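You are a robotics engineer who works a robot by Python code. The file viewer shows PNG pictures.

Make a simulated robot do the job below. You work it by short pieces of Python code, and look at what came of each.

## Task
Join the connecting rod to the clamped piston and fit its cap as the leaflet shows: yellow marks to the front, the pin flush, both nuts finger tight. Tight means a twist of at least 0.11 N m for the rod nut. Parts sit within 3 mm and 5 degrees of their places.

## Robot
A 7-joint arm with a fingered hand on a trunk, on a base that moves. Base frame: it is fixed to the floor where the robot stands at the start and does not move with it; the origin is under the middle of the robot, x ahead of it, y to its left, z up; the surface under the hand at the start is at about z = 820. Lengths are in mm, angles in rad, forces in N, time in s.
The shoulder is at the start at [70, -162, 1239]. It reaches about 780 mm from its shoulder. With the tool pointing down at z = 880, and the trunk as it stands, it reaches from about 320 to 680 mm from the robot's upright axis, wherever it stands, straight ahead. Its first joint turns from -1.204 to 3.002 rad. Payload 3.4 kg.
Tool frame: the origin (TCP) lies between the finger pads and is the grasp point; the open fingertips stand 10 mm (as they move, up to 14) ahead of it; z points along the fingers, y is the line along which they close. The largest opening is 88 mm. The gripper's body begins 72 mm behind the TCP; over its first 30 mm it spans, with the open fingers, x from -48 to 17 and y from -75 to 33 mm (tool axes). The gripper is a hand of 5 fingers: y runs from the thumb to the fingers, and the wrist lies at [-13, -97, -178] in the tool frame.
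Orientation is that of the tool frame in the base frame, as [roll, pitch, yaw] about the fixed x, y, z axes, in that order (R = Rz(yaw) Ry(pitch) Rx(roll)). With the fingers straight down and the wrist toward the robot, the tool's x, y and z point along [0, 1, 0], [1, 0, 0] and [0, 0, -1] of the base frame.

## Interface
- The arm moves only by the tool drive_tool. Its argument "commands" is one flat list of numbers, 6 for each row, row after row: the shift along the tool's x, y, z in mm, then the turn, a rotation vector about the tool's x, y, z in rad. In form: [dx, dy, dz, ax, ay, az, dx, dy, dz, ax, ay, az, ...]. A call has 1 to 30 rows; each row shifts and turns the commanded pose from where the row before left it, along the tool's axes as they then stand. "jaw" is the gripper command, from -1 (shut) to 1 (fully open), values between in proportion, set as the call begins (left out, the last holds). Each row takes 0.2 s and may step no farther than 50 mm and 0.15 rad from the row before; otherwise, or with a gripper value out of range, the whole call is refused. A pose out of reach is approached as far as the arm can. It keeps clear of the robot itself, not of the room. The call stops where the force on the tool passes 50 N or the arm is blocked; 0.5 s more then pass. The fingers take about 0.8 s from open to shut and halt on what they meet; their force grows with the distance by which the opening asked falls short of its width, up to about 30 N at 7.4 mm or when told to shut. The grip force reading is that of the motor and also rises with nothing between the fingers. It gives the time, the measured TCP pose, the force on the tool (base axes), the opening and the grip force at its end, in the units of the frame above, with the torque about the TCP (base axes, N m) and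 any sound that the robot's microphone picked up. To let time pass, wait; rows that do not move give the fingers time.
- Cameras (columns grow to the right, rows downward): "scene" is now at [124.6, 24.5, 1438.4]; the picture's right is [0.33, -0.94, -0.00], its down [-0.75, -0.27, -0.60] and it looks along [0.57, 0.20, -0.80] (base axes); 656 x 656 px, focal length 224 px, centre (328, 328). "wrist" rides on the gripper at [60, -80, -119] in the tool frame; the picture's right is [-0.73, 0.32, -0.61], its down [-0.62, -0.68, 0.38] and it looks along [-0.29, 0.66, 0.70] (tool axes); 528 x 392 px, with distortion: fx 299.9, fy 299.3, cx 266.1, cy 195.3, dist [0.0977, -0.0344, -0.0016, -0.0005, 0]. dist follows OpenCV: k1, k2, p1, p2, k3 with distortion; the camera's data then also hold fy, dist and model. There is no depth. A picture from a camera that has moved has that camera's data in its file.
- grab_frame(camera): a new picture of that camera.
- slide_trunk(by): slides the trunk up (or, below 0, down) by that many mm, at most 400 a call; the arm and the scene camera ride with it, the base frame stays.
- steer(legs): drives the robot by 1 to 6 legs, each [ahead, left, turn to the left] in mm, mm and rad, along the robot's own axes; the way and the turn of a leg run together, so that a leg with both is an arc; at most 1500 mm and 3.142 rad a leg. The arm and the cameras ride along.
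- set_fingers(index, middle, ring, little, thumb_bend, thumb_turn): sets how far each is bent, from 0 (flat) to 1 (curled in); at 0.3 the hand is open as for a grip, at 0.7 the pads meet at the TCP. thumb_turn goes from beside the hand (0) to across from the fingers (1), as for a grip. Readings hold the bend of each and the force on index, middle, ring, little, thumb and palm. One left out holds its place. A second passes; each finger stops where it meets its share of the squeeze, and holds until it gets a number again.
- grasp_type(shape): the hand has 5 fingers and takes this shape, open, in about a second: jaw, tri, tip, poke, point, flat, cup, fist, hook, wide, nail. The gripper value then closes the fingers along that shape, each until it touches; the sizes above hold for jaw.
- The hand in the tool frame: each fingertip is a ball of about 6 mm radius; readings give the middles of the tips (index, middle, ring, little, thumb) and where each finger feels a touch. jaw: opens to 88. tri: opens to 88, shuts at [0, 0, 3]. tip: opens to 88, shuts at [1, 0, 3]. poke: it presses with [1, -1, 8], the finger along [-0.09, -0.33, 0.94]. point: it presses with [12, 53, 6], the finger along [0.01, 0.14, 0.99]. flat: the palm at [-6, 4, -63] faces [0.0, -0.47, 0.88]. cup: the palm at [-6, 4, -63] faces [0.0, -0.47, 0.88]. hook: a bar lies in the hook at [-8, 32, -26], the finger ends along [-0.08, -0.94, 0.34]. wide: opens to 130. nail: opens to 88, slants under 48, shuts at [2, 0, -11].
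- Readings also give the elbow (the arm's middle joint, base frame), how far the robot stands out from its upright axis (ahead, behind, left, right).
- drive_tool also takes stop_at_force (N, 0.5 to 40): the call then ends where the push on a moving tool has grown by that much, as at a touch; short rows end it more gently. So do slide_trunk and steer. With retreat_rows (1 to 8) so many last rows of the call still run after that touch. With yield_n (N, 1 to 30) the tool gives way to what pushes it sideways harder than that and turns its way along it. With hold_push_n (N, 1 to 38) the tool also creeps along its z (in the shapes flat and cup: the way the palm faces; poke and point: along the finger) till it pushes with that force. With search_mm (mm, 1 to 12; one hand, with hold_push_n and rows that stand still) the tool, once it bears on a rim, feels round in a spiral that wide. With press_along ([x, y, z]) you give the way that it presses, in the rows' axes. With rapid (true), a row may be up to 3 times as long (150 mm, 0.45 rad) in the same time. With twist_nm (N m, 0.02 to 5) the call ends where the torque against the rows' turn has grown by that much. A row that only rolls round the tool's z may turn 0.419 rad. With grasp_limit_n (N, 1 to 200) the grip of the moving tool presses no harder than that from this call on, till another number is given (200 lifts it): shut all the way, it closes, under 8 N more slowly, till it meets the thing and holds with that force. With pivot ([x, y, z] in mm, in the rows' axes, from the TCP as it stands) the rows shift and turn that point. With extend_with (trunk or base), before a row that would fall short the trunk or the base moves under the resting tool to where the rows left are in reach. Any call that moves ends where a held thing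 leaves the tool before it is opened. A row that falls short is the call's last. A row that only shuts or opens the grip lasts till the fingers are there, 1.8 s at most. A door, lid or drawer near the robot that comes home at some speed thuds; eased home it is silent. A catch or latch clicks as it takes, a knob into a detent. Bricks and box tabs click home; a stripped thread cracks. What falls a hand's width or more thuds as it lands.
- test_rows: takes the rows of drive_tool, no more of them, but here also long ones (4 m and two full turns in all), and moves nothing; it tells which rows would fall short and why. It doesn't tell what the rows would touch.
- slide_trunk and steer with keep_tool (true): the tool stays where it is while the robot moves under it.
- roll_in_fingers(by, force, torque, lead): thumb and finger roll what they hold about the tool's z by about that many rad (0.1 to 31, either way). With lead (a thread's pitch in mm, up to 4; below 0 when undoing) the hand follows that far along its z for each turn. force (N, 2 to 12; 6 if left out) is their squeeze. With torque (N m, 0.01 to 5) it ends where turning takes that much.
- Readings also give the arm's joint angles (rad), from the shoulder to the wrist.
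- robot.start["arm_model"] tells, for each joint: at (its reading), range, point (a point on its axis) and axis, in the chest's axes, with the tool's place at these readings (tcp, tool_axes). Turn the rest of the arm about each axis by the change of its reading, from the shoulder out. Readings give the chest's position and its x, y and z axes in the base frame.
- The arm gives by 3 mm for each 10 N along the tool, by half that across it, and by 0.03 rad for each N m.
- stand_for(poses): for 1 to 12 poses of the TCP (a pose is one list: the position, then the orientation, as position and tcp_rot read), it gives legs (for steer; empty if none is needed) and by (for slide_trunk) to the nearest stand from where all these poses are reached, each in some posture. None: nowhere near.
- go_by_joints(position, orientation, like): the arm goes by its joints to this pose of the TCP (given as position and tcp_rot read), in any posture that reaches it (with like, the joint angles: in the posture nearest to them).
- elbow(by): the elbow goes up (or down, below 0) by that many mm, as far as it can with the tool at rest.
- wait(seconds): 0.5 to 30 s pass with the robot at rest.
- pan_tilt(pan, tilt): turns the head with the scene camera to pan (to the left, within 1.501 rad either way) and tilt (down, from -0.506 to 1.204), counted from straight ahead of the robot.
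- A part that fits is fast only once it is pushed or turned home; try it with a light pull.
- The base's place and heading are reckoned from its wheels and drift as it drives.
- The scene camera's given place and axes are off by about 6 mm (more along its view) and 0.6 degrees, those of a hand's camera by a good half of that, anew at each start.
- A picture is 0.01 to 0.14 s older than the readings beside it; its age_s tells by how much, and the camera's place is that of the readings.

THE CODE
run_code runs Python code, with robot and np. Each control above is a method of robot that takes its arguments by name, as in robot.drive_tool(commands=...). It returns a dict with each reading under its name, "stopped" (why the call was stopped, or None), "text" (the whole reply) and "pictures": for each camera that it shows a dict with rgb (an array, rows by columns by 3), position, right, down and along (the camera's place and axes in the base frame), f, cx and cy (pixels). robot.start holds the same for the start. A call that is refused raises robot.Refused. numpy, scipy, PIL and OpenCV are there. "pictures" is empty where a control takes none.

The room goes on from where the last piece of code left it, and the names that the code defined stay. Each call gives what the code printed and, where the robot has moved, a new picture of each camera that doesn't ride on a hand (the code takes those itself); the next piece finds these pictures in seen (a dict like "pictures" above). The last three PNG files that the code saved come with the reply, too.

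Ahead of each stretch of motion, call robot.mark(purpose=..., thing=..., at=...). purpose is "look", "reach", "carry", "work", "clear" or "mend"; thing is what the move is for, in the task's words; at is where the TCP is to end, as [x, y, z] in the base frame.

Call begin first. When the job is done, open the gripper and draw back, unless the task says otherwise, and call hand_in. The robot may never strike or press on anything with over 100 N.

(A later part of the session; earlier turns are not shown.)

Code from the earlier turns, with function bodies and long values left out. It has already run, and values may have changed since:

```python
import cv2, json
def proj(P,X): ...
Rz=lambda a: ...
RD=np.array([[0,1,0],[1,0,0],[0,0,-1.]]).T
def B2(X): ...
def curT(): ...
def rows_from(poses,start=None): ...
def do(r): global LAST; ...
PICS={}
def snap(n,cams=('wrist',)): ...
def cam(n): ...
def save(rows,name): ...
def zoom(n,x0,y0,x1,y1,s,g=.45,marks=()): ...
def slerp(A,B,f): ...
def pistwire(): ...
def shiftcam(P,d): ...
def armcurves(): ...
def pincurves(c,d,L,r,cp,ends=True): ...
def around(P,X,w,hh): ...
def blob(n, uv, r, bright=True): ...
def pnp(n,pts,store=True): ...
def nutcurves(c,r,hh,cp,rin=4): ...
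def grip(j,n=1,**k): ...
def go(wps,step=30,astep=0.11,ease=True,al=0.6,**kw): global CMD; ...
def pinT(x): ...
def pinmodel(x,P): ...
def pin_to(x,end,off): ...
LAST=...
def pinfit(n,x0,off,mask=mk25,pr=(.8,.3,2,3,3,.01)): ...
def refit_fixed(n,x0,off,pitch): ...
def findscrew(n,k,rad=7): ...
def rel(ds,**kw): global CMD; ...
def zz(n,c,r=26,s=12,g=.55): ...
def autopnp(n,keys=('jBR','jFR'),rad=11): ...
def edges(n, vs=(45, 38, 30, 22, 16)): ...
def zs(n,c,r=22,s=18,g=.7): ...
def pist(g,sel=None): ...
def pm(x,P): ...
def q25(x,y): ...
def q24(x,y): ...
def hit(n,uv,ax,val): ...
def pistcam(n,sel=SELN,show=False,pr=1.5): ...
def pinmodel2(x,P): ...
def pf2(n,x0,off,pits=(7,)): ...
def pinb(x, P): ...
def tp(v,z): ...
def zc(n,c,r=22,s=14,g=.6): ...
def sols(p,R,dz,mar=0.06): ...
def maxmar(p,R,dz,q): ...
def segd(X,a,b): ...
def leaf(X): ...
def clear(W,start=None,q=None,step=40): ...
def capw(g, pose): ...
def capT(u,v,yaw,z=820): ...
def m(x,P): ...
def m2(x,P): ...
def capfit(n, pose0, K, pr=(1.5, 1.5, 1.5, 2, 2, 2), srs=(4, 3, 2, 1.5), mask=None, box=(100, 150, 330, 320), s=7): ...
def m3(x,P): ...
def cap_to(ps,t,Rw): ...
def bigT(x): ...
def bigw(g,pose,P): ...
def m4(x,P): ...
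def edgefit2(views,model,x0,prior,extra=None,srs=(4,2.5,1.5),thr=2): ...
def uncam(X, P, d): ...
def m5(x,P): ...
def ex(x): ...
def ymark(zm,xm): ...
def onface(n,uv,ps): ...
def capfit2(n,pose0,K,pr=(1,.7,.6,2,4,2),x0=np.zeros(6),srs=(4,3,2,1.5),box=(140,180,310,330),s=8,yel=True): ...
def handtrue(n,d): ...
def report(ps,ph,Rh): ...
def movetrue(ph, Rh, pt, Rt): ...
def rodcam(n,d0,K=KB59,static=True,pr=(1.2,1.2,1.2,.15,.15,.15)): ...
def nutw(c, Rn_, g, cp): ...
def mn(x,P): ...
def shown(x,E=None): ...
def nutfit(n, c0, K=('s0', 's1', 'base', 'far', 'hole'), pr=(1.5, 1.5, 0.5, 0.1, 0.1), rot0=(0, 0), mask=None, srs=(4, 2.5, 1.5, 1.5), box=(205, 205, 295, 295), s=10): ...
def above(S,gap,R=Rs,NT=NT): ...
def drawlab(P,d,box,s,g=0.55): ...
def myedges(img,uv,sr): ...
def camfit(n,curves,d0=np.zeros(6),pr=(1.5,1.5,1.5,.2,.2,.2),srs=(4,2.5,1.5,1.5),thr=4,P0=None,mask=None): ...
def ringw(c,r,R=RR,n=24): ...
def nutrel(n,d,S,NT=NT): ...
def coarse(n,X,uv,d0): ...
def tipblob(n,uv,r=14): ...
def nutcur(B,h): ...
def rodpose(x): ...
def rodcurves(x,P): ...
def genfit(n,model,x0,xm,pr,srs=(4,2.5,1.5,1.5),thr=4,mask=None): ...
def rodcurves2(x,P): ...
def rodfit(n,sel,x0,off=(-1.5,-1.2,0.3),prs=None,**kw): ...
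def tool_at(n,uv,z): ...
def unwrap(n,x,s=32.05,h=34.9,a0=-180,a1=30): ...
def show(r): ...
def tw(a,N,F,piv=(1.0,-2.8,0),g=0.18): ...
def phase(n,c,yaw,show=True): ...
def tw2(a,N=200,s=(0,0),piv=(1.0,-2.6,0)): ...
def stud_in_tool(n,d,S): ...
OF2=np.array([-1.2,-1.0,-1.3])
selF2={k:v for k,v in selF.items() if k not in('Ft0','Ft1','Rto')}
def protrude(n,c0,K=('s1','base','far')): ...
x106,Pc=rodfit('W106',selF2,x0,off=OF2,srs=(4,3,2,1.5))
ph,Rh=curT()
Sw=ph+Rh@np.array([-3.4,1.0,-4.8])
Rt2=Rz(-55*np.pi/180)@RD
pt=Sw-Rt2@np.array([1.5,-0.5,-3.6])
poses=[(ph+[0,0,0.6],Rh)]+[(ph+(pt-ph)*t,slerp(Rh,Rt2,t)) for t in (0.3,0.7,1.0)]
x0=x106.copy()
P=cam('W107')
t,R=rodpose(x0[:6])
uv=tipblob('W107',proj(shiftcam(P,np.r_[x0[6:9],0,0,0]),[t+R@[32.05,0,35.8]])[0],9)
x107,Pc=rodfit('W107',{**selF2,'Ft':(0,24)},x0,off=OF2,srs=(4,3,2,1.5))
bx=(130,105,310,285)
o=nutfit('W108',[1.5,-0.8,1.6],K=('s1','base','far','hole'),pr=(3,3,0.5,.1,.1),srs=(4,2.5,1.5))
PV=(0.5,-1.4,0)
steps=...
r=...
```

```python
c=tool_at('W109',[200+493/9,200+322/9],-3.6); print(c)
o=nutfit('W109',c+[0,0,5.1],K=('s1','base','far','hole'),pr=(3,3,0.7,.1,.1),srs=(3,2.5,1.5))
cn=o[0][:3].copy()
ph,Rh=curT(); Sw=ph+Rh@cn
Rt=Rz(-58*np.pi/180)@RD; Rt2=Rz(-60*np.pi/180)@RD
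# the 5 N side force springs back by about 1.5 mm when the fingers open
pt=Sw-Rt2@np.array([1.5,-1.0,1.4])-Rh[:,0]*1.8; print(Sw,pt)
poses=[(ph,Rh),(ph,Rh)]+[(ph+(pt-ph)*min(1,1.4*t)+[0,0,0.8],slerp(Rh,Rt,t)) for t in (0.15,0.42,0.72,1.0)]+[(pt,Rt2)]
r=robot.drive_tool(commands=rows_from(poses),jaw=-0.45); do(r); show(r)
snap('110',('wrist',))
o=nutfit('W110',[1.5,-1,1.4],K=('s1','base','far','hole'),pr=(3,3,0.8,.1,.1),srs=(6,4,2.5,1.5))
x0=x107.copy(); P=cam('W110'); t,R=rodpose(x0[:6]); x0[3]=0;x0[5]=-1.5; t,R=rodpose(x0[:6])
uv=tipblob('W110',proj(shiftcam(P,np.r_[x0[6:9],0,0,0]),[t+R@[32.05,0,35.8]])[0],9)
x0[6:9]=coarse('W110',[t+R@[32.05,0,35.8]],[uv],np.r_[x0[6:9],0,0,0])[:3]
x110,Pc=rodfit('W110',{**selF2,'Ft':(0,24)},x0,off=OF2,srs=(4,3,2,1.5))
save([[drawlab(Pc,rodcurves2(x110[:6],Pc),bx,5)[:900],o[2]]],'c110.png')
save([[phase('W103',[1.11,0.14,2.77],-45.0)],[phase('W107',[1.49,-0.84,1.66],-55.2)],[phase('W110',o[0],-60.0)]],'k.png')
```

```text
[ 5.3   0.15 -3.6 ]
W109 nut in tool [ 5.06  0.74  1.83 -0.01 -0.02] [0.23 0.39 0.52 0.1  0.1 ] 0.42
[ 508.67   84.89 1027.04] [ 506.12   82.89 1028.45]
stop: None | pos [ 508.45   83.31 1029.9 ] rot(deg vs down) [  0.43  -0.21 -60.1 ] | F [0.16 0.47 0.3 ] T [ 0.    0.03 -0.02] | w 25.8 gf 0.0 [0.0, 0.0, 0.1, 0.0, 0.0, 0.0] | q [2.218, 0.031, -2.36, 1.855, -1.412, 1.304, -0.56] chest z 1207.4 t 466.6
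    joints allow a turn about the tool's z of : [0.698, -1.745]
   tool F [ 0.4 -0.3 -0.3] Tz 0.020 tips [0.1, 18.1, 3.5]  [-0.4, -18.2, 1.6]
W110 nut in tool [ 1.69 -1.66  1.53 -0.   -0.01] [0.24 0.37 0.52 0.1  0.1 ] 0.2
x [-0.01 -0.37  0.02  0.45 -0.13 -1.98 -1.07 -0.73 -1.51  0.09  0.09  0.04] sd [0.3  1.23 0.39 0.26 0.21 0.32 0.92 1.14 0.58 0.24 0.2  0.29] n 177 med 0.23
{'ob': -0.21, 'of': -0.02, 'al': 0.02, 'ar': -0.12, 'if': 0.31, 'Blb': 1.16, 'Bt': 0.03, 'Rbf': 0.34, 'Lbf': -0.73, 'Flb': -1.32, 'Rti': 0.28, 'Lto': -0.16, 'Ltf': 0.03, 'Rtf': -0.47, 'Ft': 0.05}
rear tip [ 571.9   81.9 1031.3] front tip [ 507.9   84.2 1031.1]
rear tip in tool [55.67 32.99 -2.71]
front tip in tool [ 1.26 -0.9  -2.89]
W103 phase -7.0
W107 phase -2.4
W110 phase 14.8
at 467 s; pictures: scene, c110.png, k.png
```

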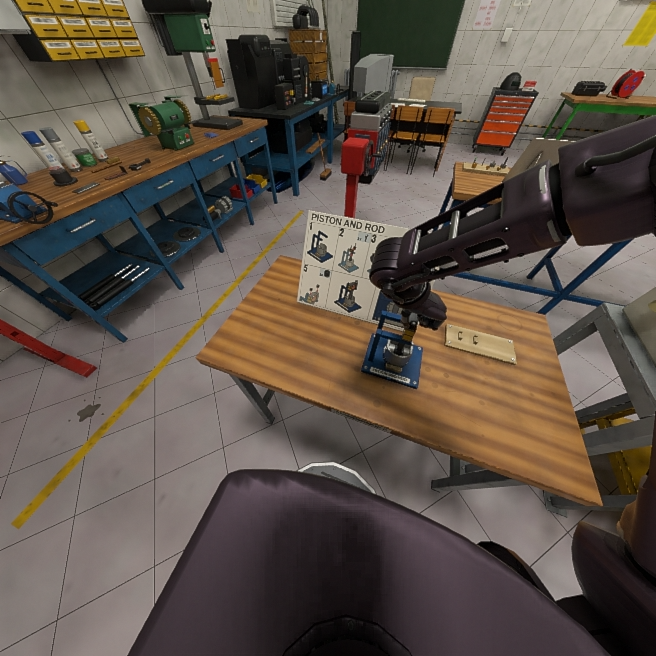

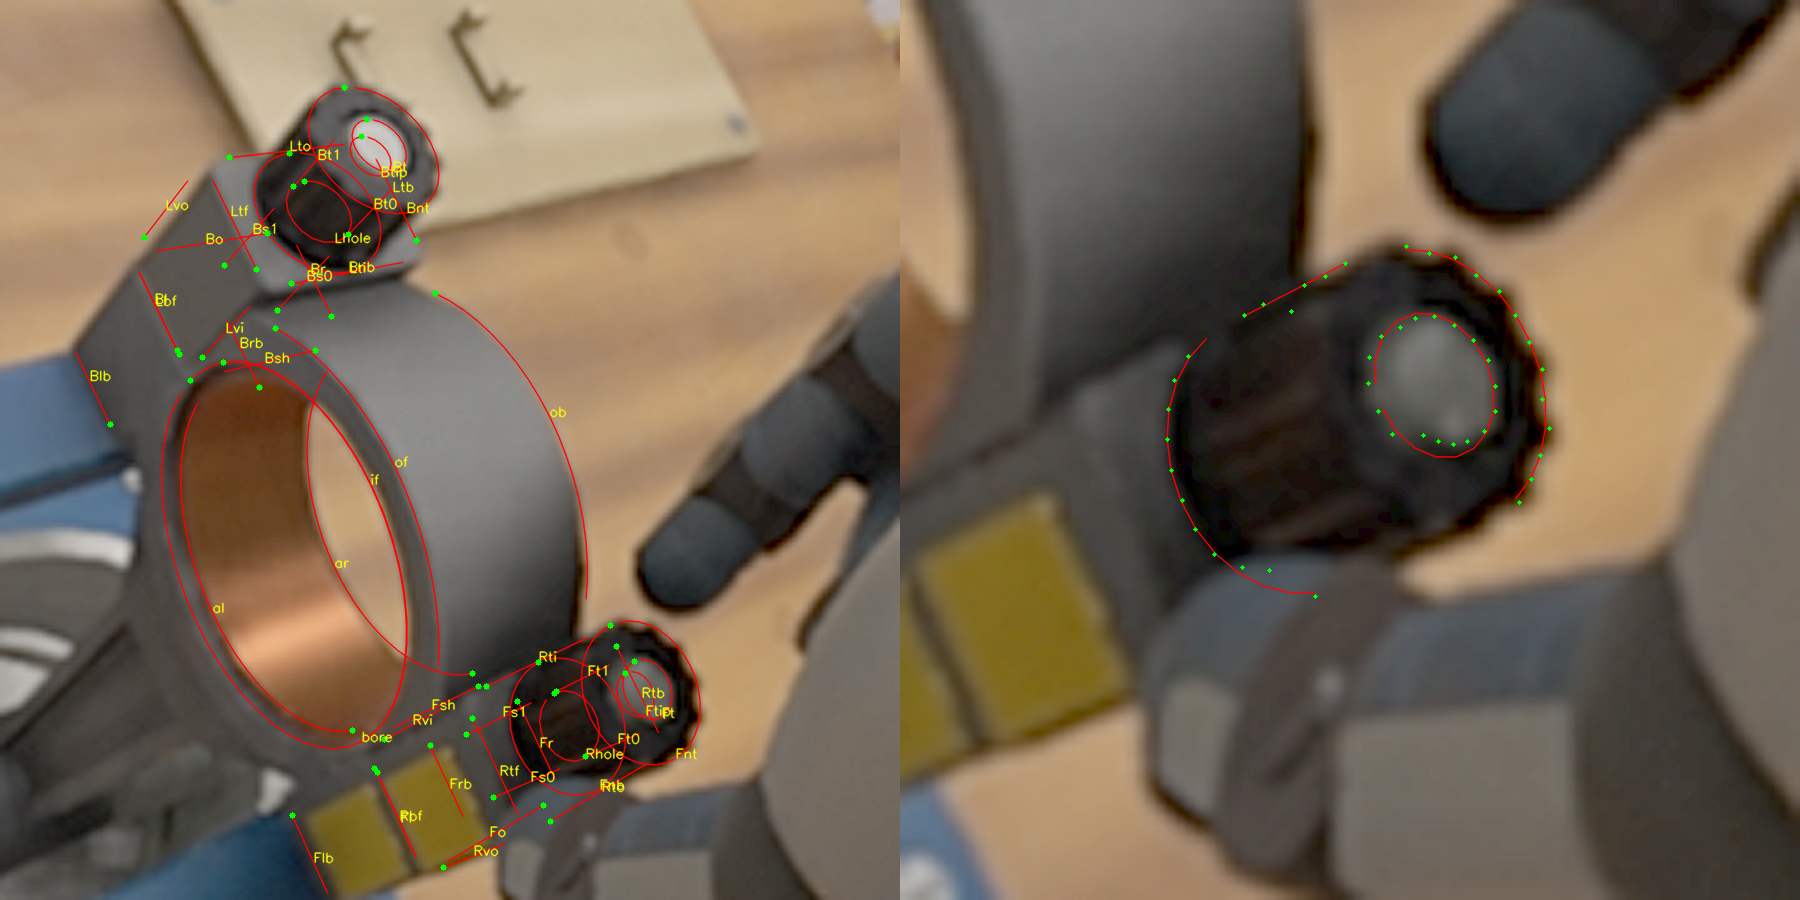

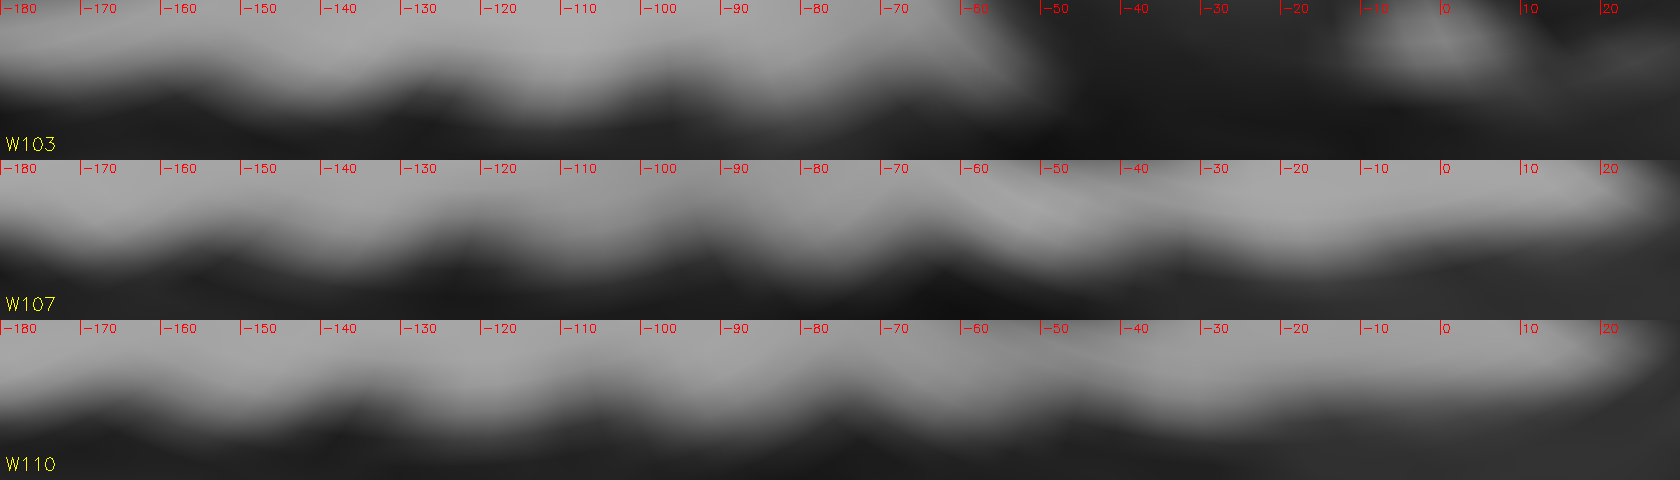

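```python
r=robot.drive_tool(commands=[0]*6,jaw=-1,grasp_limit_n=14); do(r); show(r)
PV=(0.5,-1.6,0)
steps=[(0.05,24,(0.3,-0.7)),(0.05,200,(0.2,-0.6)),(0.04,200,(0,0)),(0.04,200,(0.1,0))]+[(0.03,200,(0.12,0))]*9
hi=0
if r['fingertips'][0][1]-r['fingertips'][4][1]>21.5:
  for a,N,s in steps:
    F,Tq,r=tw2(a,N,s,PV)
    ti,tt=r['fingertips'][0],r['fingertips'][4]
    hi+=Tq[2]<-0.138
    if r['stopped'] or ti[1]-tt[1]<19.3 or abs(F[0])>4.2 or hi>=2: break
snap('111',('wrist',))
save([[zoom('W110',200,200,300,300,9),zoom('W111',200,200,300,300,9)]],'c111.png')
```

```text
stop: None | pos [ 508.26   83.06 1029.8 ] rot(deg vs down) [  0.43  -0.21 -60.1 ] | F [-0.48 -0.79 -0.5 ] T [-0.01 -0.04 -0.02] | w 9.5 gf 13.8 [13.0, 0.0, 0.0, 0.0, 12.4, 0.0] | q [2.218, 0.031, -2.36, 1.855, -1.412, 1.304, -0.56] chest z 1207.5 t 468.1
    mean force : [-0.02, -0.23, 0.05]
    touch : [[0.7, 4.4, 3.6], None, None, None, [0.0, -10.2, 2.8]]
    joints allow a turn about the tool's z of : [0.698, -1.745]
   tool F [-0.8  0.4  0.5] Tz 0.020 tips [1.8, 8.0, 2.8]  [-0.3, -13.8, 1.8]
stop: None | pos [ 508.23   83.91 1029.9 ] rot(deg vs down) [  0.28  -0.13 -63.2 ] | F [-1.01 -0.18 -0.2 ] T [-0.03 -0.01 -0.03] | w 6.8 gf 23.5 [23.3, 0.0, 0.0, 0.1, 23.3, 0.0] | q [2.21, 0.021, -2.356, 1.827, -1.377, 1.325, -0.543] chest z 1207.5 t 468.8
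    touch : [[1.2, 6.2, 3.9], None, None, None, [0.4, -9.8, 2.0]]
    joints allow a turn about the tool's z of : [0.698, -1.745]
   tool F [-1.  -0.3  0.2] Tz 0.030 tips [0.7, 7.8, 3.4]  [-0.3, -13.2, 2.2]
stop: None | pos [ 507.85   83.72 1028.9 ] rot(deg vs down) [  0.2   -0.25 -66.  ] | F [-1.33  0.13 -0.4 ] T [-0.07 -0.01 -0.01] | w 6.2 gf 30.1 [26.2, 0.0, 0.1, 0.0, 26.8, 0.1] | q [2.203, 0.014, -2.354, 1.801, -1.346, 1.346, -0.524] chest z 1207.4 t 469.5
    touch : [[0.4, 6.1, 4.1], None, None, None, [-1.0, -10.6, 1.9]]
    joints allow a turn about the tool's z of : [0.524, -1.92]
   tool F [-1.2 -0.7  0.4] Tz 0.010 tips [1.3, 8.4, 3.4]  [-0.6, -13.8, 1.0]
stop: None | pos [ 508.14   83.63 1028.6 ] rot(deg vs down) [  0.18  -0.17 -68.41] | F [-0.41  0.03  0.1 ] T [-0.04 -0.04 -0.01] | w 6.2 gf 29.7 [27.1, 0.0, 0.0, 0.0, 27.4, 0.0] | q [2.194, 0.007, -2.354, 1.778, -1.321, 1.363, -0.508] chest z 1207.5 t 470.2
    touch : [[0.4, 5.9, 3.0], None, None, None, [-2.1, -9.3, 2.1]]
    joints allow a turn about the tool's z of : [0.524, -1.92]
   tool F [-0.4 -0.2 -0.1] Tz 0.010 tips [0.9, 7.6, 2.1]  [-1.7, -13.2, 2.4]
stop: None | pos [ 508.26   83.69 1028.9 ] rot(deg vs down) [  0.11  -0.05 -70.3 ] | F [-2.22 -0.3   1.  ] T [-0.02 -0.05 -0.01] | w 6.2 gf 30.1 [26.5, 0.0, 0.1, 0.0, 26.8, 0.0] | q [2.189, 0.002, -2.354, 1.761, -1.3, 1.375, -0.497] chest z 1207.4 t 470.7
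    touch : [[0.8, 5.9, 4.0], None, None, None, [-2.0, -10.4, 2.4]]
    joints allow a turn about the tool's z of : [0.524, -1.92]
   tool F [-2.2 -0.5 -1. ] Tz 0.010 tips [1.3, 8.1, 4.1]  [-1.7, -13.2, 2.4]
stop: None | pos [ 508.39   83.75 1028.6 ] rot(deg vs down) [  0.01  -0.2  -72.19] | F [-1.53 -1.38 -0.4 ] T [ 0.   -0.05 -0.01] | w 6.2 gf 30.1 [27.3, 0.0, 0.0, 0.0, 27.7, 0.1] | q [2.183, -0.003, -2.354, 1.744, -1.283, 1.389, -0.483] chest z 1207.5 t 471.3
    touch : [[0.8, 6.1, 3.2], None, None, None, [-1.9, -8.8, 2.6]]
    joints allow a turn about the tool's z of : [0.524, -1.92]
   tool F [-1.9  0.8  0.4] Tz 0.010 tips [1.1, 8.0, 2.9]  [-2.7, -12.3, 2.3]
stop: None | pos [ 508.49   84.03 1029.  ] rot(deg vs down) [  0.03  -0.07 -74.08] | F [-2.37  0.49  0.2 ] T [-0.06  0.    0.03] | w 6.2 gf 29.8 [28.0, 0.0, 0.0, 0.1, 28.5, 0.0] | q [2.178, -0.009, -2.354, 1.724, -1.262, 1.403, -0.471] chest z 1207.4 t 472.0
    touch : [[0.9, 5.9, 2.6], None, None, None, [-2.0, -8.3, 1.9]]
    joints allow a turn about the tool's z of : [0.349, -1.92]
   tool F [-2.1 -1.1 -0.2] Tz -0.030 tips [1.1, 8.0, 2.9]  [-2.7, -12.3, 2.3]
stop: None | pos [ 508.58   84.32 1028.1 ] rot(deg vs down) [ -0.04  -0.25 -75.92] | F [-0.66 -0.09 -0.3 ] T [-0.04 -0.07  0.08] | w 6.2 gf 30.1 [28.3, 0.0, 0.1, 0.0, 28.6, 0.0] | q [2.173, -0.014, -2.354, 1.71, -1.244, 1.414, -0.454] chest z 1207.5 t 472.7
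    touch : [[1.3, 6.4, 3.3], None, None, None, [-2.5, -9.3, 2.3]]
    joints allow a turn about the tool's z of : [0.349, -2.094]
   tool F [-0.7 -0.1  0.3] Tz -0.080 tips [1.1, 8.1, 4.2]  [-2.9, -12.2, 2.3]
stop: None | pos [ 508.68   84.29 1028.4 ] rot(deg vs down) [ -0.04  -0.25 -77.58] | F [-1.74 -0.46 -0.1 ] T [-0.05 -0.03  0.11] | w 6.2 gf 30.4 [28.5, 0.1, 0.0, 0.0, 29.3, 0.1] | q [2.175, -0.026, -2.368, 1.695, -1.216, 1.41, -0.45] chest z 1207.5 t 473.3
    touch : [[0.4, 6.0, 3.7], None, None, None, [-1.3, -9.6, 2.1]]
    joints allow a turn about the tool's z of : [0.349, -2.094]
   tool F [-1.8  0.1  0.1] Tz -0.110 tips [1.1, 8.1, 4.2]  [-2.1, -12.7, 2.4]
stop: None | pos [ 508.45   84.26 1028.5 ] rot(deg vs down) [ -0.18  -0.22 -78.78] | F [-2.57 -0.71 -0.2 ] T [-0.02 -0.03  0.1 ] | w 6.2 gf 30.3 [28.6, 0.1, 0.0, 0.1, 29.6, 0.1] | q [2.171, -0.028, -2.368, 1.684, -1.204, 1.421, -0.44] chest z 1207.5 t 473.9
    touch : [[0.0, 5.9, 3.3], None, None, None, [-0.9, -10.2, 1.8]]
    joints allow a turn about the tool's z of : [0.349, -2.094]
   tool F [-2.7  0.2  0.2] Tz -0.100 tips [1.1, 8.7, 2.5]  [-2.1, -12.7, 2.4]
stop: None | pos [ 508.61   84.41 1028.3 ] rot(deg vs down) [  0.27  -0.36 -80.73] | F [-1.36 -0.91  0.1 ] T [-0.04 -0.04  0.16] | w 6.2 gf 30.2 [28.8, 0.0, 0.1, 0.0, 29.7, 0.0] | q [2.178, -0.044, -2.384, 1.67, -1.176, 1.412, -0.428] chest z 1207.6 t 474.5
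    touch : [[0.5, 6.1, 3.8], None, None, None, [-0.5, -9.4, 1.9]]
    joints allow a turn about the tool's z of : [0.349, -2.094]
   tool F [-1.5  0.7 -0.1] Tz -0.160 tips [1.1, 8.7, 2.5]  [-2.1, -12.7, 2.4]
stop: None | pos [ 508.42   84.48 1028.2 ] rot(deg vs down) [  0.31  -0.22 -82.51] | F [-2.97 -0.36  1.5 ] T [-0.03  0.01  0.18] | w 6.3 gf 29.8 [29.6, 0.0, 0.0, 0.0, 30.5, 0.0] | q [2.183, -0.052, -2.402, 1.655, -1.143, 1.405, -0.426] chest z 1207.8 t 475.4
    touch : [[0.3, 8.0, 3.5], None, None, None, [-1.2, -8.7, 2.8]]
    joints allow a turn about the tool's z of : [0.349, -2.094]
   tool F [-3.  -0.  -1.5] Tz -0.180 tips [1.5, 9.0, 3.9]  [-0.9, -12.9, 1.7]
at 475 s; pictures: scene, c111.png
```

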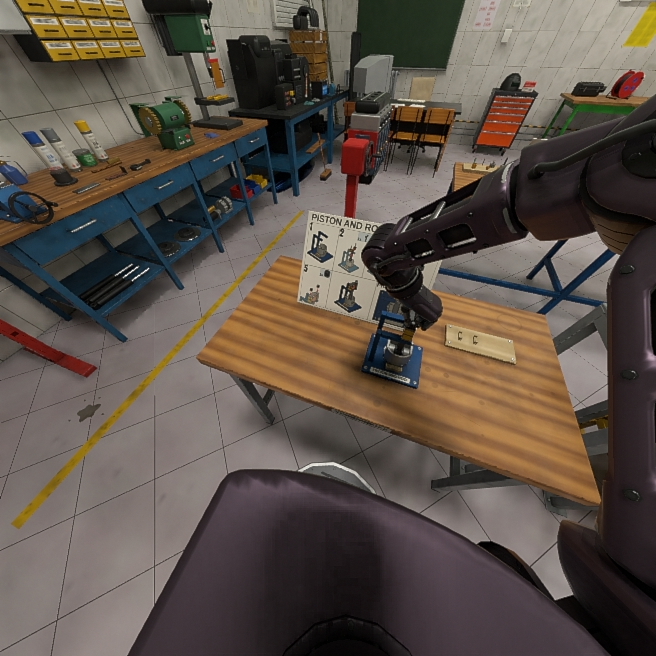

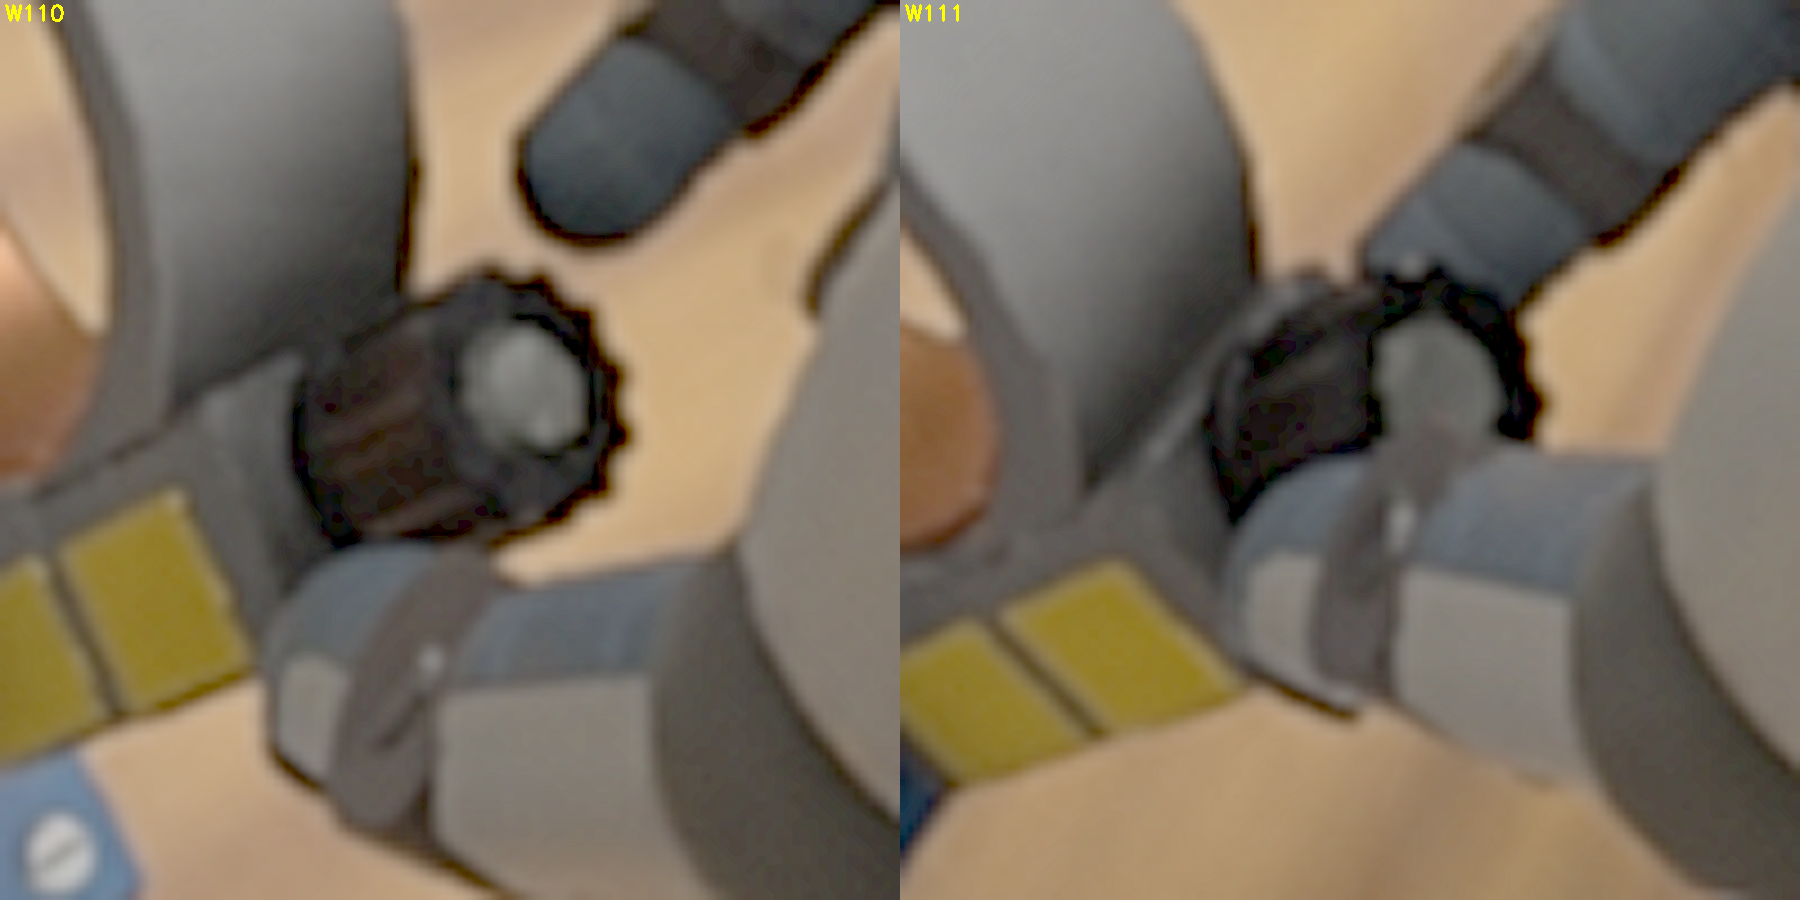

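```python
r=robot.wait(seconds=0.6); do(r); show(r)
ims=[]
for n,c0,yaw in (('W92',[0.28,-2.88,0.6],-56.4),('W93',[2.35,-2.6,0.79],-56.55),('W94',[1.8,-1.2,0.8],-71.05),('W96',[2.2,-1.2,0.8],-83.5),('W97',[0.5,-0.8,21.7],-79.9),('W110',[1.69,-1.66,1.53],-60.1),('W111',[1.5,-1.2,1.0],-82.5)):
    o=nutfit(n,c0,K=('s1','base','far','hole'),pr=(3,3,0.6,.1,.1),srs=(4,2.5,1.5))
    ims.append([phase(n,o[0],yaw)[:, :1500]])
save(ims,'k.png')
```

```text
stop: None | pos [ 508.14   84.57 1028.1 ] rot(deg vs down) [  0.22  -0.41 -82.51] | F [-2.79 -1.38  0.6 ] T [-0.02 -0.02  0.13] | w 6.3 gf 29.9 [29.5, 0.0, 0.0, 0.1, 30.5, 0.0] | q [2.183, -0.056, -2.402, 1.655, -1.141, 1.407, -0.422] chest z 1207.8 t 476.0
    mean force : [-1.74, -1.81, 0.93]
    touch : [[0.3, 7.4, 4.2], None, None, None, [-0.7, -9.5, 2.5]]
   tool F [-2.9  1.  -0.6] Tz -0.130 tips [1.5, 9.0, 3.9]  [-0.8, -11.6, 1.6]
W92 nut in tool [ 0.3  -2.92  0.55 -0.01 -0.01] [0.23 0.33 0.46 0.1  0.1 ] 0.21
W92 phase -9.1
W93 nut in tool [ 2.36 -2.62  0.76 -0.01 -0.02] [0.22 0.33 0.47 0.1  0.1 ] 0.37
W93 phase -12.9
W94 nut in tool [ 1.51 -0.64  1.46 -0.02 -0.01] [0.23 0.36 0.49 0.1  0.1 ] 0.44
W94 phase -11.4
W96 nut in tool [ 1.93 -1.19  1.21 -0.02 -0.02] [0.24 0.35 0.49 0.1  0.1 ] 0.36
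W96 phase 9.0
W97 nut in tool [ 0.66 -0.8  21.94 -0.01 -0.02] [0.21 0.3  0.49 0.1  0.1 ] 0.26
W97 phase 5.7
W110 nut in tool [ 1.68 -1.64  1.56 -0.   -0.01] [0.21 0.32 0.45 0.1  0.1 ] 0.21
W110 phase 14.7
W111 nut in tool [ 1.26 -0.79  1.22 -0.01 -0.02] [0.22 0.34 0.47 0.1  0.1 ] 0.29
W111 phase 6.7
at 476 s; pictures: scene, k.png
```

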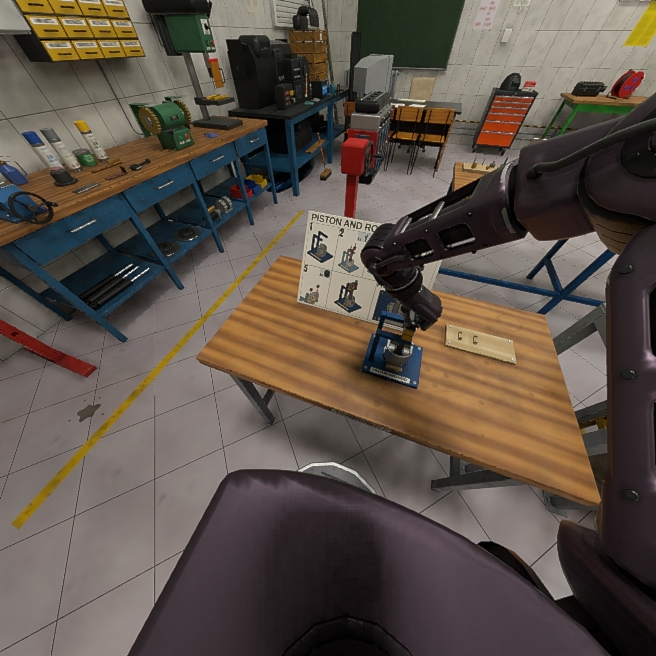

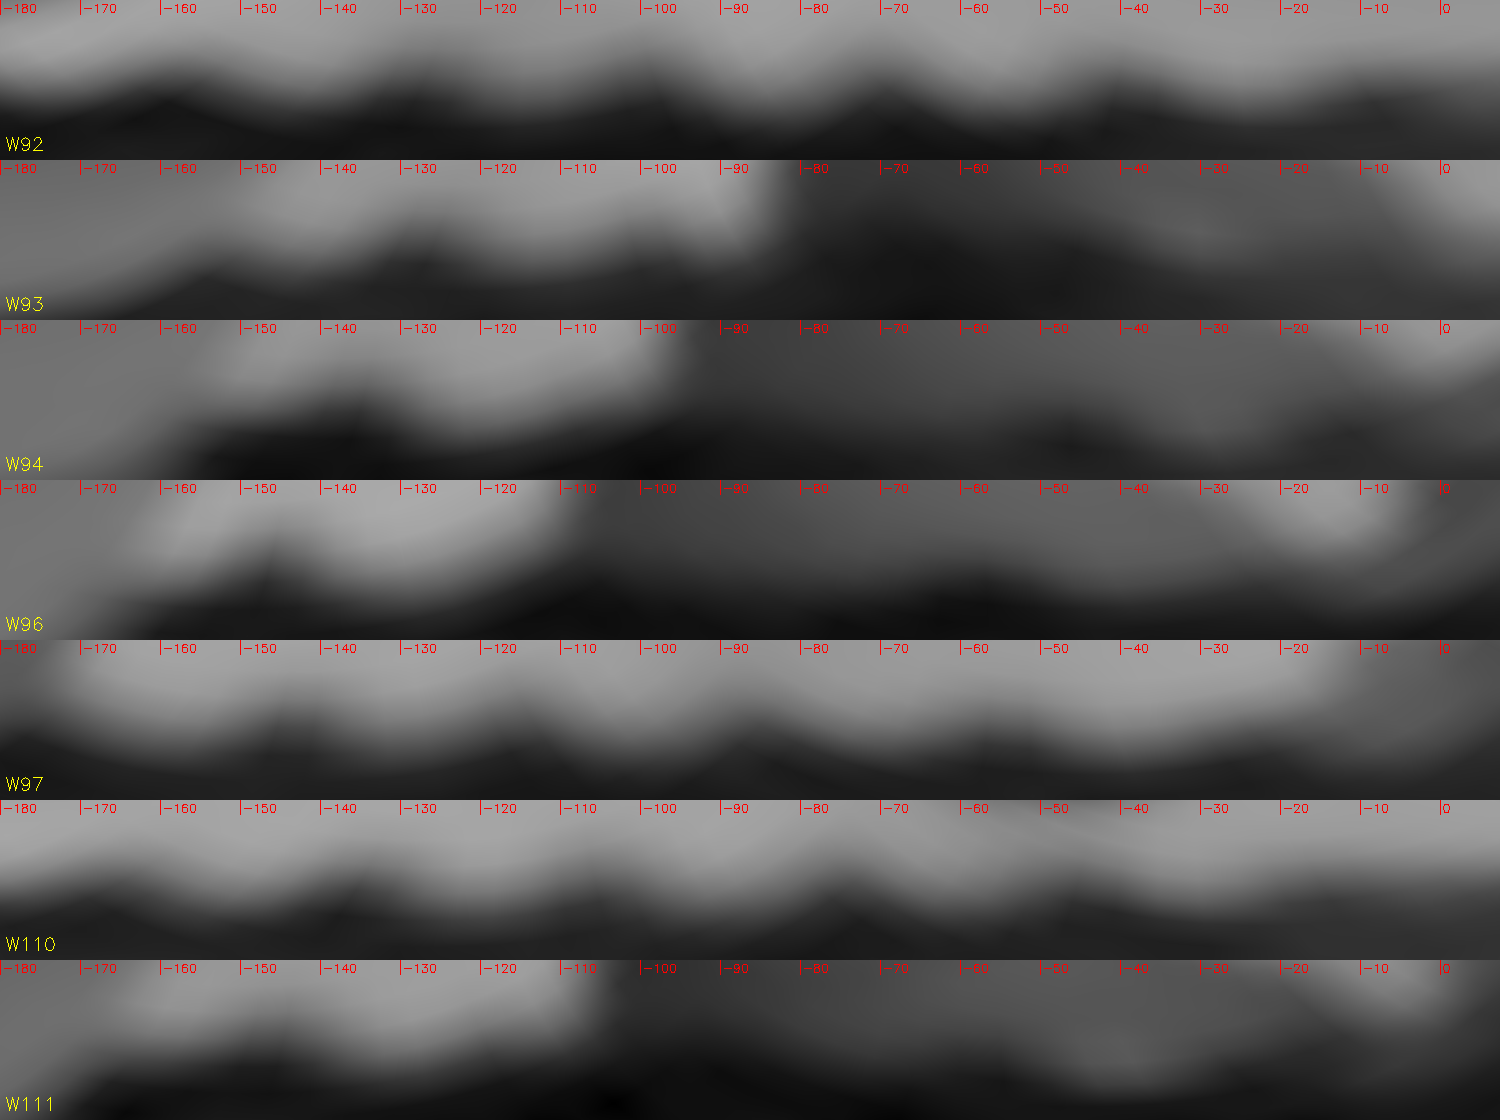

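```python
ph,Rh=curT()
robot.mark(purpose='clear',thing='rod nut',at=B2(ph+[0,0,24]).tolist())
r=robot.drive_tool(commands=[0]*12+[0,0,-3,0,0,0, 0,0,-8,0,0,-0.02, 0,0,-13,0,0,-0.06],jaw=-0.3); do(r); show(r)
snap('112',('wrist','scene'))
save([[zoom('W112',0,0,528,392,3)]],'c112.png')
bx2=(380,290,435,375)
save([[zoom('S67',*bx2,11),zoom('S98',*bx2,11),zoom('S112',*bx2,11)]],'c112b.png')
for k in PICS:
    if k[0]=='W':
        try:
            P=cam(k); n_=np.array([540.56,119.2,868.3]); uv=proj(P,[n_])[0]; dv=P['position']-n_
            if 0<uv[0]<528 and 0<uv[1]<392 and dv[1]>40 and dv@P['along']<0 and int(''.join(c for c in k if c.isdigit()) or 0)>48: print(k,P['position'].round(0),uv.round(0),np.degrees(np.arcsin(dv[1]/np.linalg.norm(dv))).round(0))
        except Exception as e: pass
```

```text
stop: None | pos [ 509.03   85.64 1053.3 ] rot(deg vs down) [  0.33   0.02 -77.92] | F [-0.44  0.57  0.3 ] T [-0.   -0.01  0.01] | w 31.2 gf 0.1 [0.0, 0.1, 0.1, 0.0, 0.0, 0.1] | q [2.241, -0.023, -2.368, 1.689, -1.162, 1.421, -0.497] chest z 1207.1 t 478.3
    joints allow a turn about the tool's z of : [0.349, -1.92]
   tool F [-0.3 -0.7 -0.3] Tz -0.010 tips [-0.3, 22.1, 4.1]  [-0.3, -22.9, 1.5]
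W58 [ 546.  168. 1217.] [165. 374.] 8.0
W59 [ 536.  165. 1201.] [170. 372.] 8.0
W60 [ 538.  166. 1183.] [175. 368.] 8.0
W61 [ 538.  165. 1158.] [177. 364.] 9.0
W62 [ 533.  164. 1203.] [168. 372.] 8.0
W73 [ 504.  176. 1136.] [119. 321.] 12.0
W74 [ 508.  188. 1177.] [120. 332.] 12.0
W75 [ 564.  166. 1172.] [111. 352.] 9.0
W76 [ 564.  171. 1159.] [120. 350.] 10.0
W77 [ 563.  183. 1154.] [109. 351.] 13.0
W78 [ 611.  177. 1159.] [140. 361.] 11.0
W79 [ 563.  174. 1167.] [101. 353.] 10.0
W80 [ 562.  178. 1154.] [110. 348.] 12.0
W81 [ 563.  178. 1153.] [111. 350.] 12.0
W82 [ 602.  175. 1154.] [140. 363.] 11.0
W83 [ 605.  175. 1154.] [142. 365.] 11.0
W84 [ 591.  181. 1153.] [137. 341.] 12.0
W85 [ 598.  179. 1154.] [138. 351.] 12.0
W86 [ 606.  189. 1148.] [158. 349.] 14.0
W87 [ 568.  177. 1152.] [112. 355.] 11.0
W88 [ 567.  184. 1150.] [114. 353.] 13.0
W89 [ 577.  185. 1150.] [122. 355.] 13.0
W90 [ 593.  184. 1150.] [130. 357.] 13.0
W91 [ 609.  175. 1150.] [136. 356.] 11.0
W92 [ 578.  188. 1150.] [122. 357.] 14.0
W93 [ 576.  186. 1152.] [120. 356.] 13.0
W94 [ 600.  182. 1152.] [136. 358.] 12.0
W95 [ 613.  177. 1151.] [143. 358.] 11.0
W96 [ 621.  175. 1153.] [148. 356.] 11.0
W97 [ 616.  177. 1172.] [136. 356.] 10.0
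W100 [ 491.  187. 1173.] [ 95. 272.] 12.0
W101 [ 490.  187. 1157.] [ 99. 268.] 13.0
W102 [ 491.  186. 1152.] [100. 267.] 13.0
W103 [ 490.  186. 1151.] [100. 266.] 13.0
W104 [ 491.  185. 1151.] [ 99. 266.] 13.0
W105 [ 493.  187. 1149.] [102. 268.] 13.0
W106 [ 493.  187. 1149.] [102. 268.] 13.0
W107 [ 509.  184. 1150.] [ 86. 276.] 13.0
W108 [ 509.  185. 1150.] [ 86. 276.] 13.0
W109 [ 544.  180. 1150.] [ 79. 295.] 12.0
W110 [ 517.  186. 1152.] [ 90. 282.] 13.0
W111 [ 556.  176. 1150.] [ 87. 306.] 11.0
W112 [ 549.  180. 1175.] [ 82. 304.] 11.0
at 478 s; pictures: scene, c112.png, c112b.png
```

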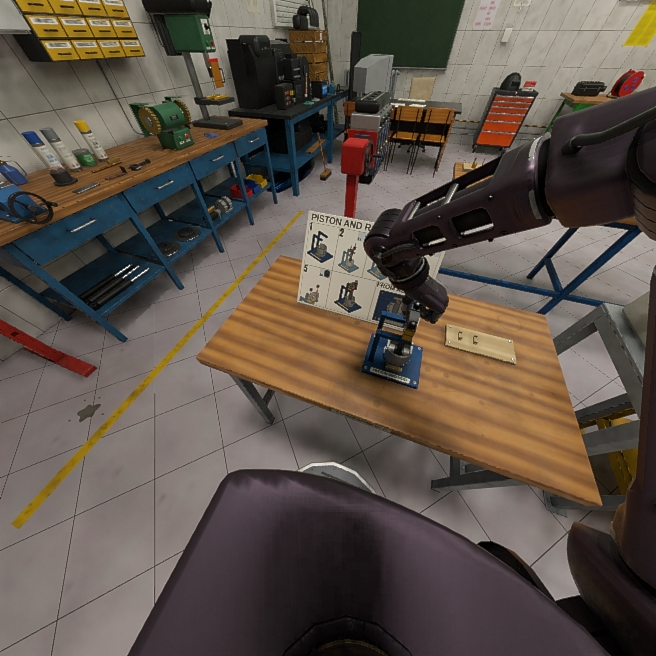

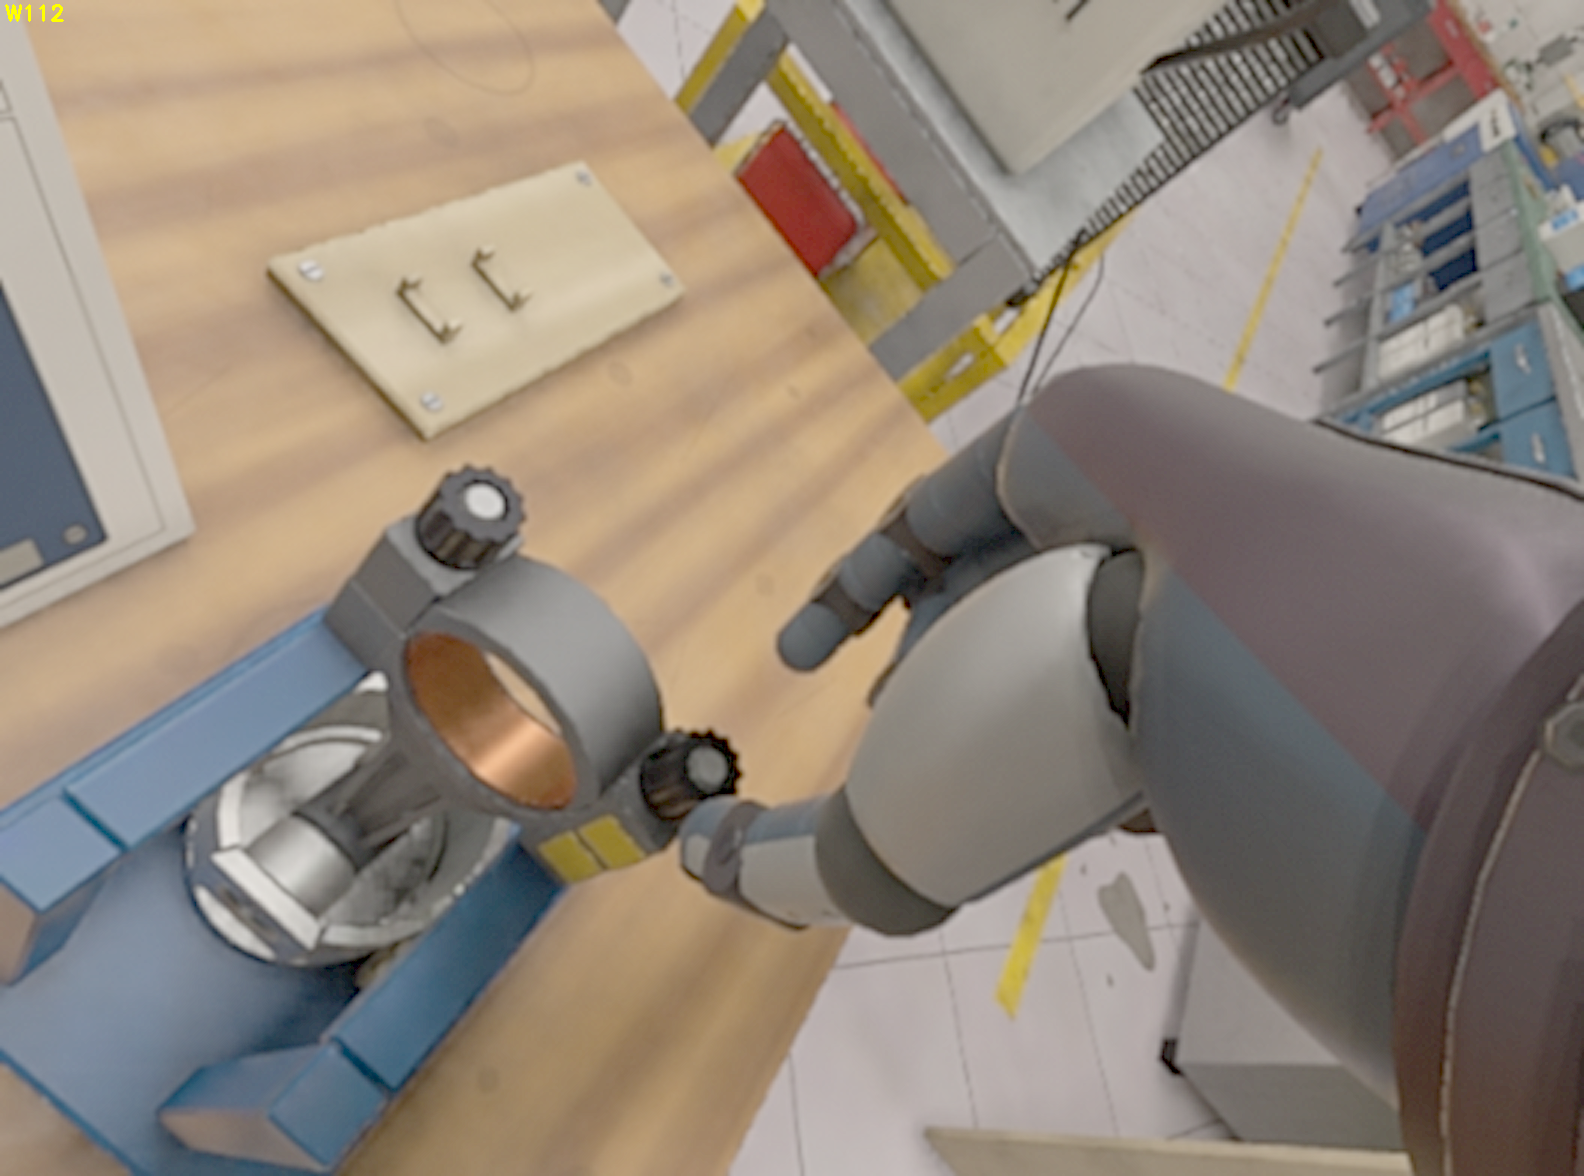

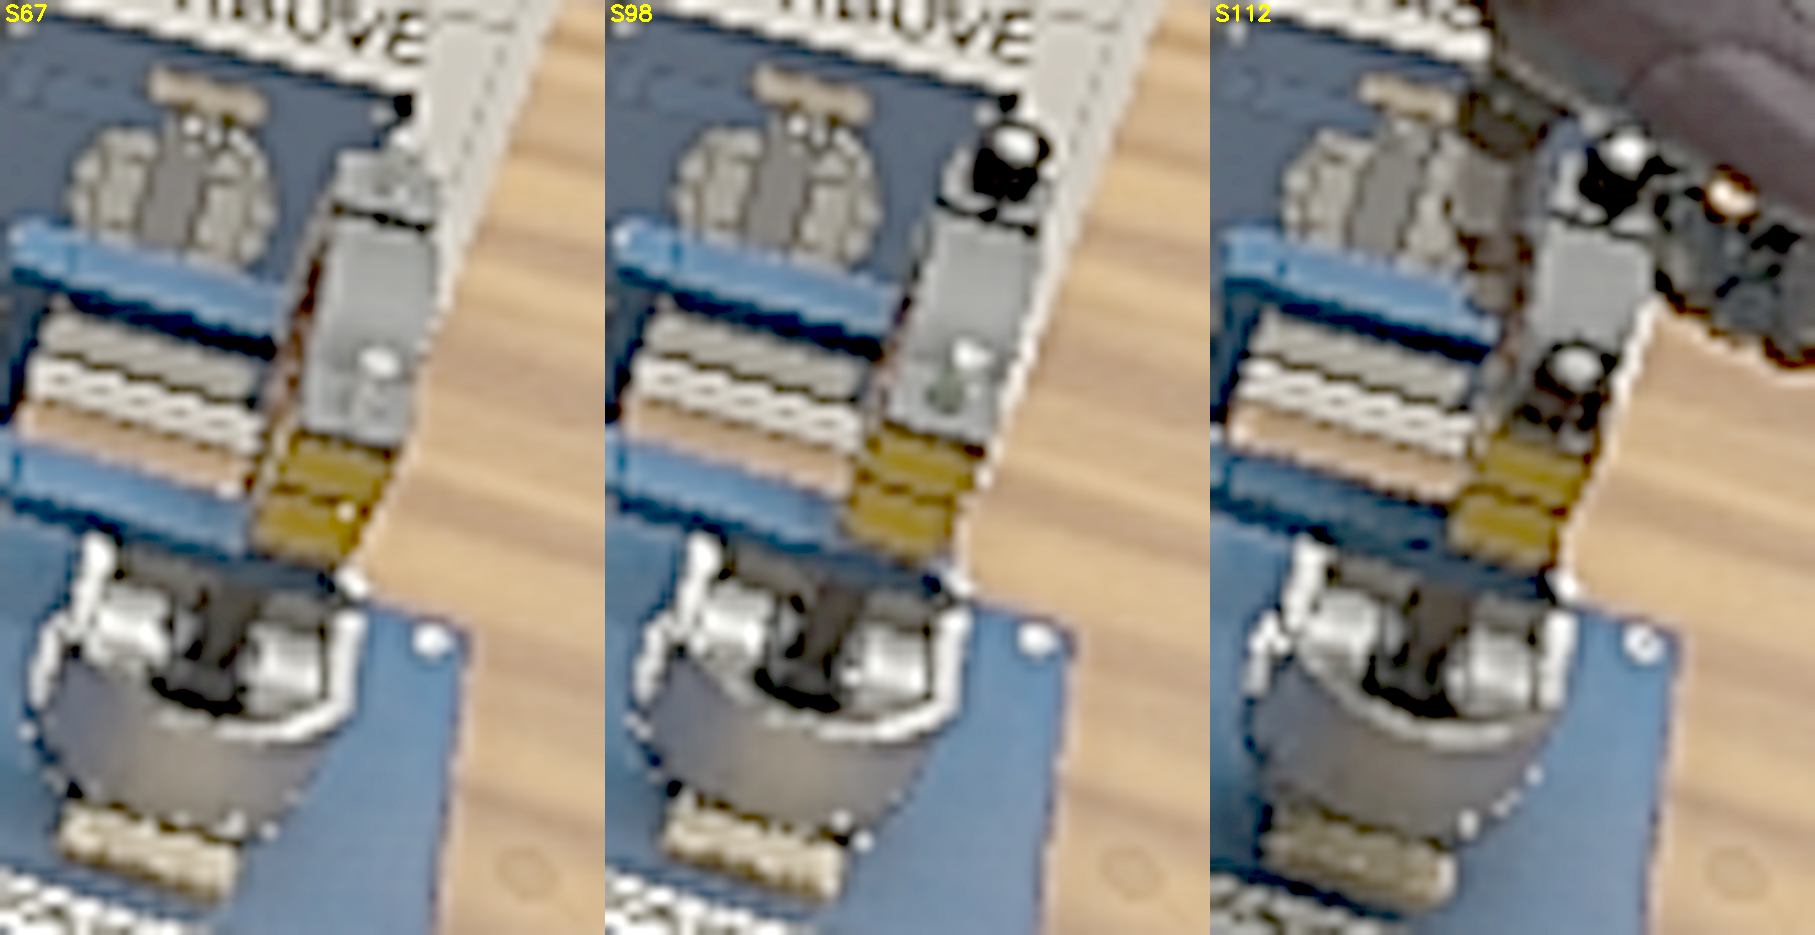

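```python
def faceview(n,size=45,s=12):
    # warp so that the picture's right is -v and up is +u at the left face
    P=cam(n); c=np.array([540.56,119.2,868.3]); uv=proj(P,[c])[0]
    ev=proj(P,[c+[0,-1,0]])[0]-uv; eu=proj(P,[c+[1,0,0]])[0]-uv
    g=(np.arange(size*s)-size*s/2)/s
    X=uv[0]+g[None,:]*0.7*ev[0]-g[:,None]*eu[0]; Y=uv[1]+g[None,:]*0.7*ev[1]-g[:,None]*eu[1]
    im=cv2.remap(PICS[n]['rgb'].astype(np.float32),X.astype(np.float32),Y.astype(np.float32),cv2.INTER_CUBIC)
    im=(np.clip(im/255,0,1)**0.6*255).astype(np.uint8).copy(); cv2.putText(im,n,(5,20),0,0.6,(255,255,0),1); return im
save([[faceview(n,40,12) for n in ('W60','W61','W73','W74')],[faceview(n,40,12) for n in ('W92','W97','W110','W112')]],'c112c.png')
```

```text
at 478 s; pictures: c112c.png
```

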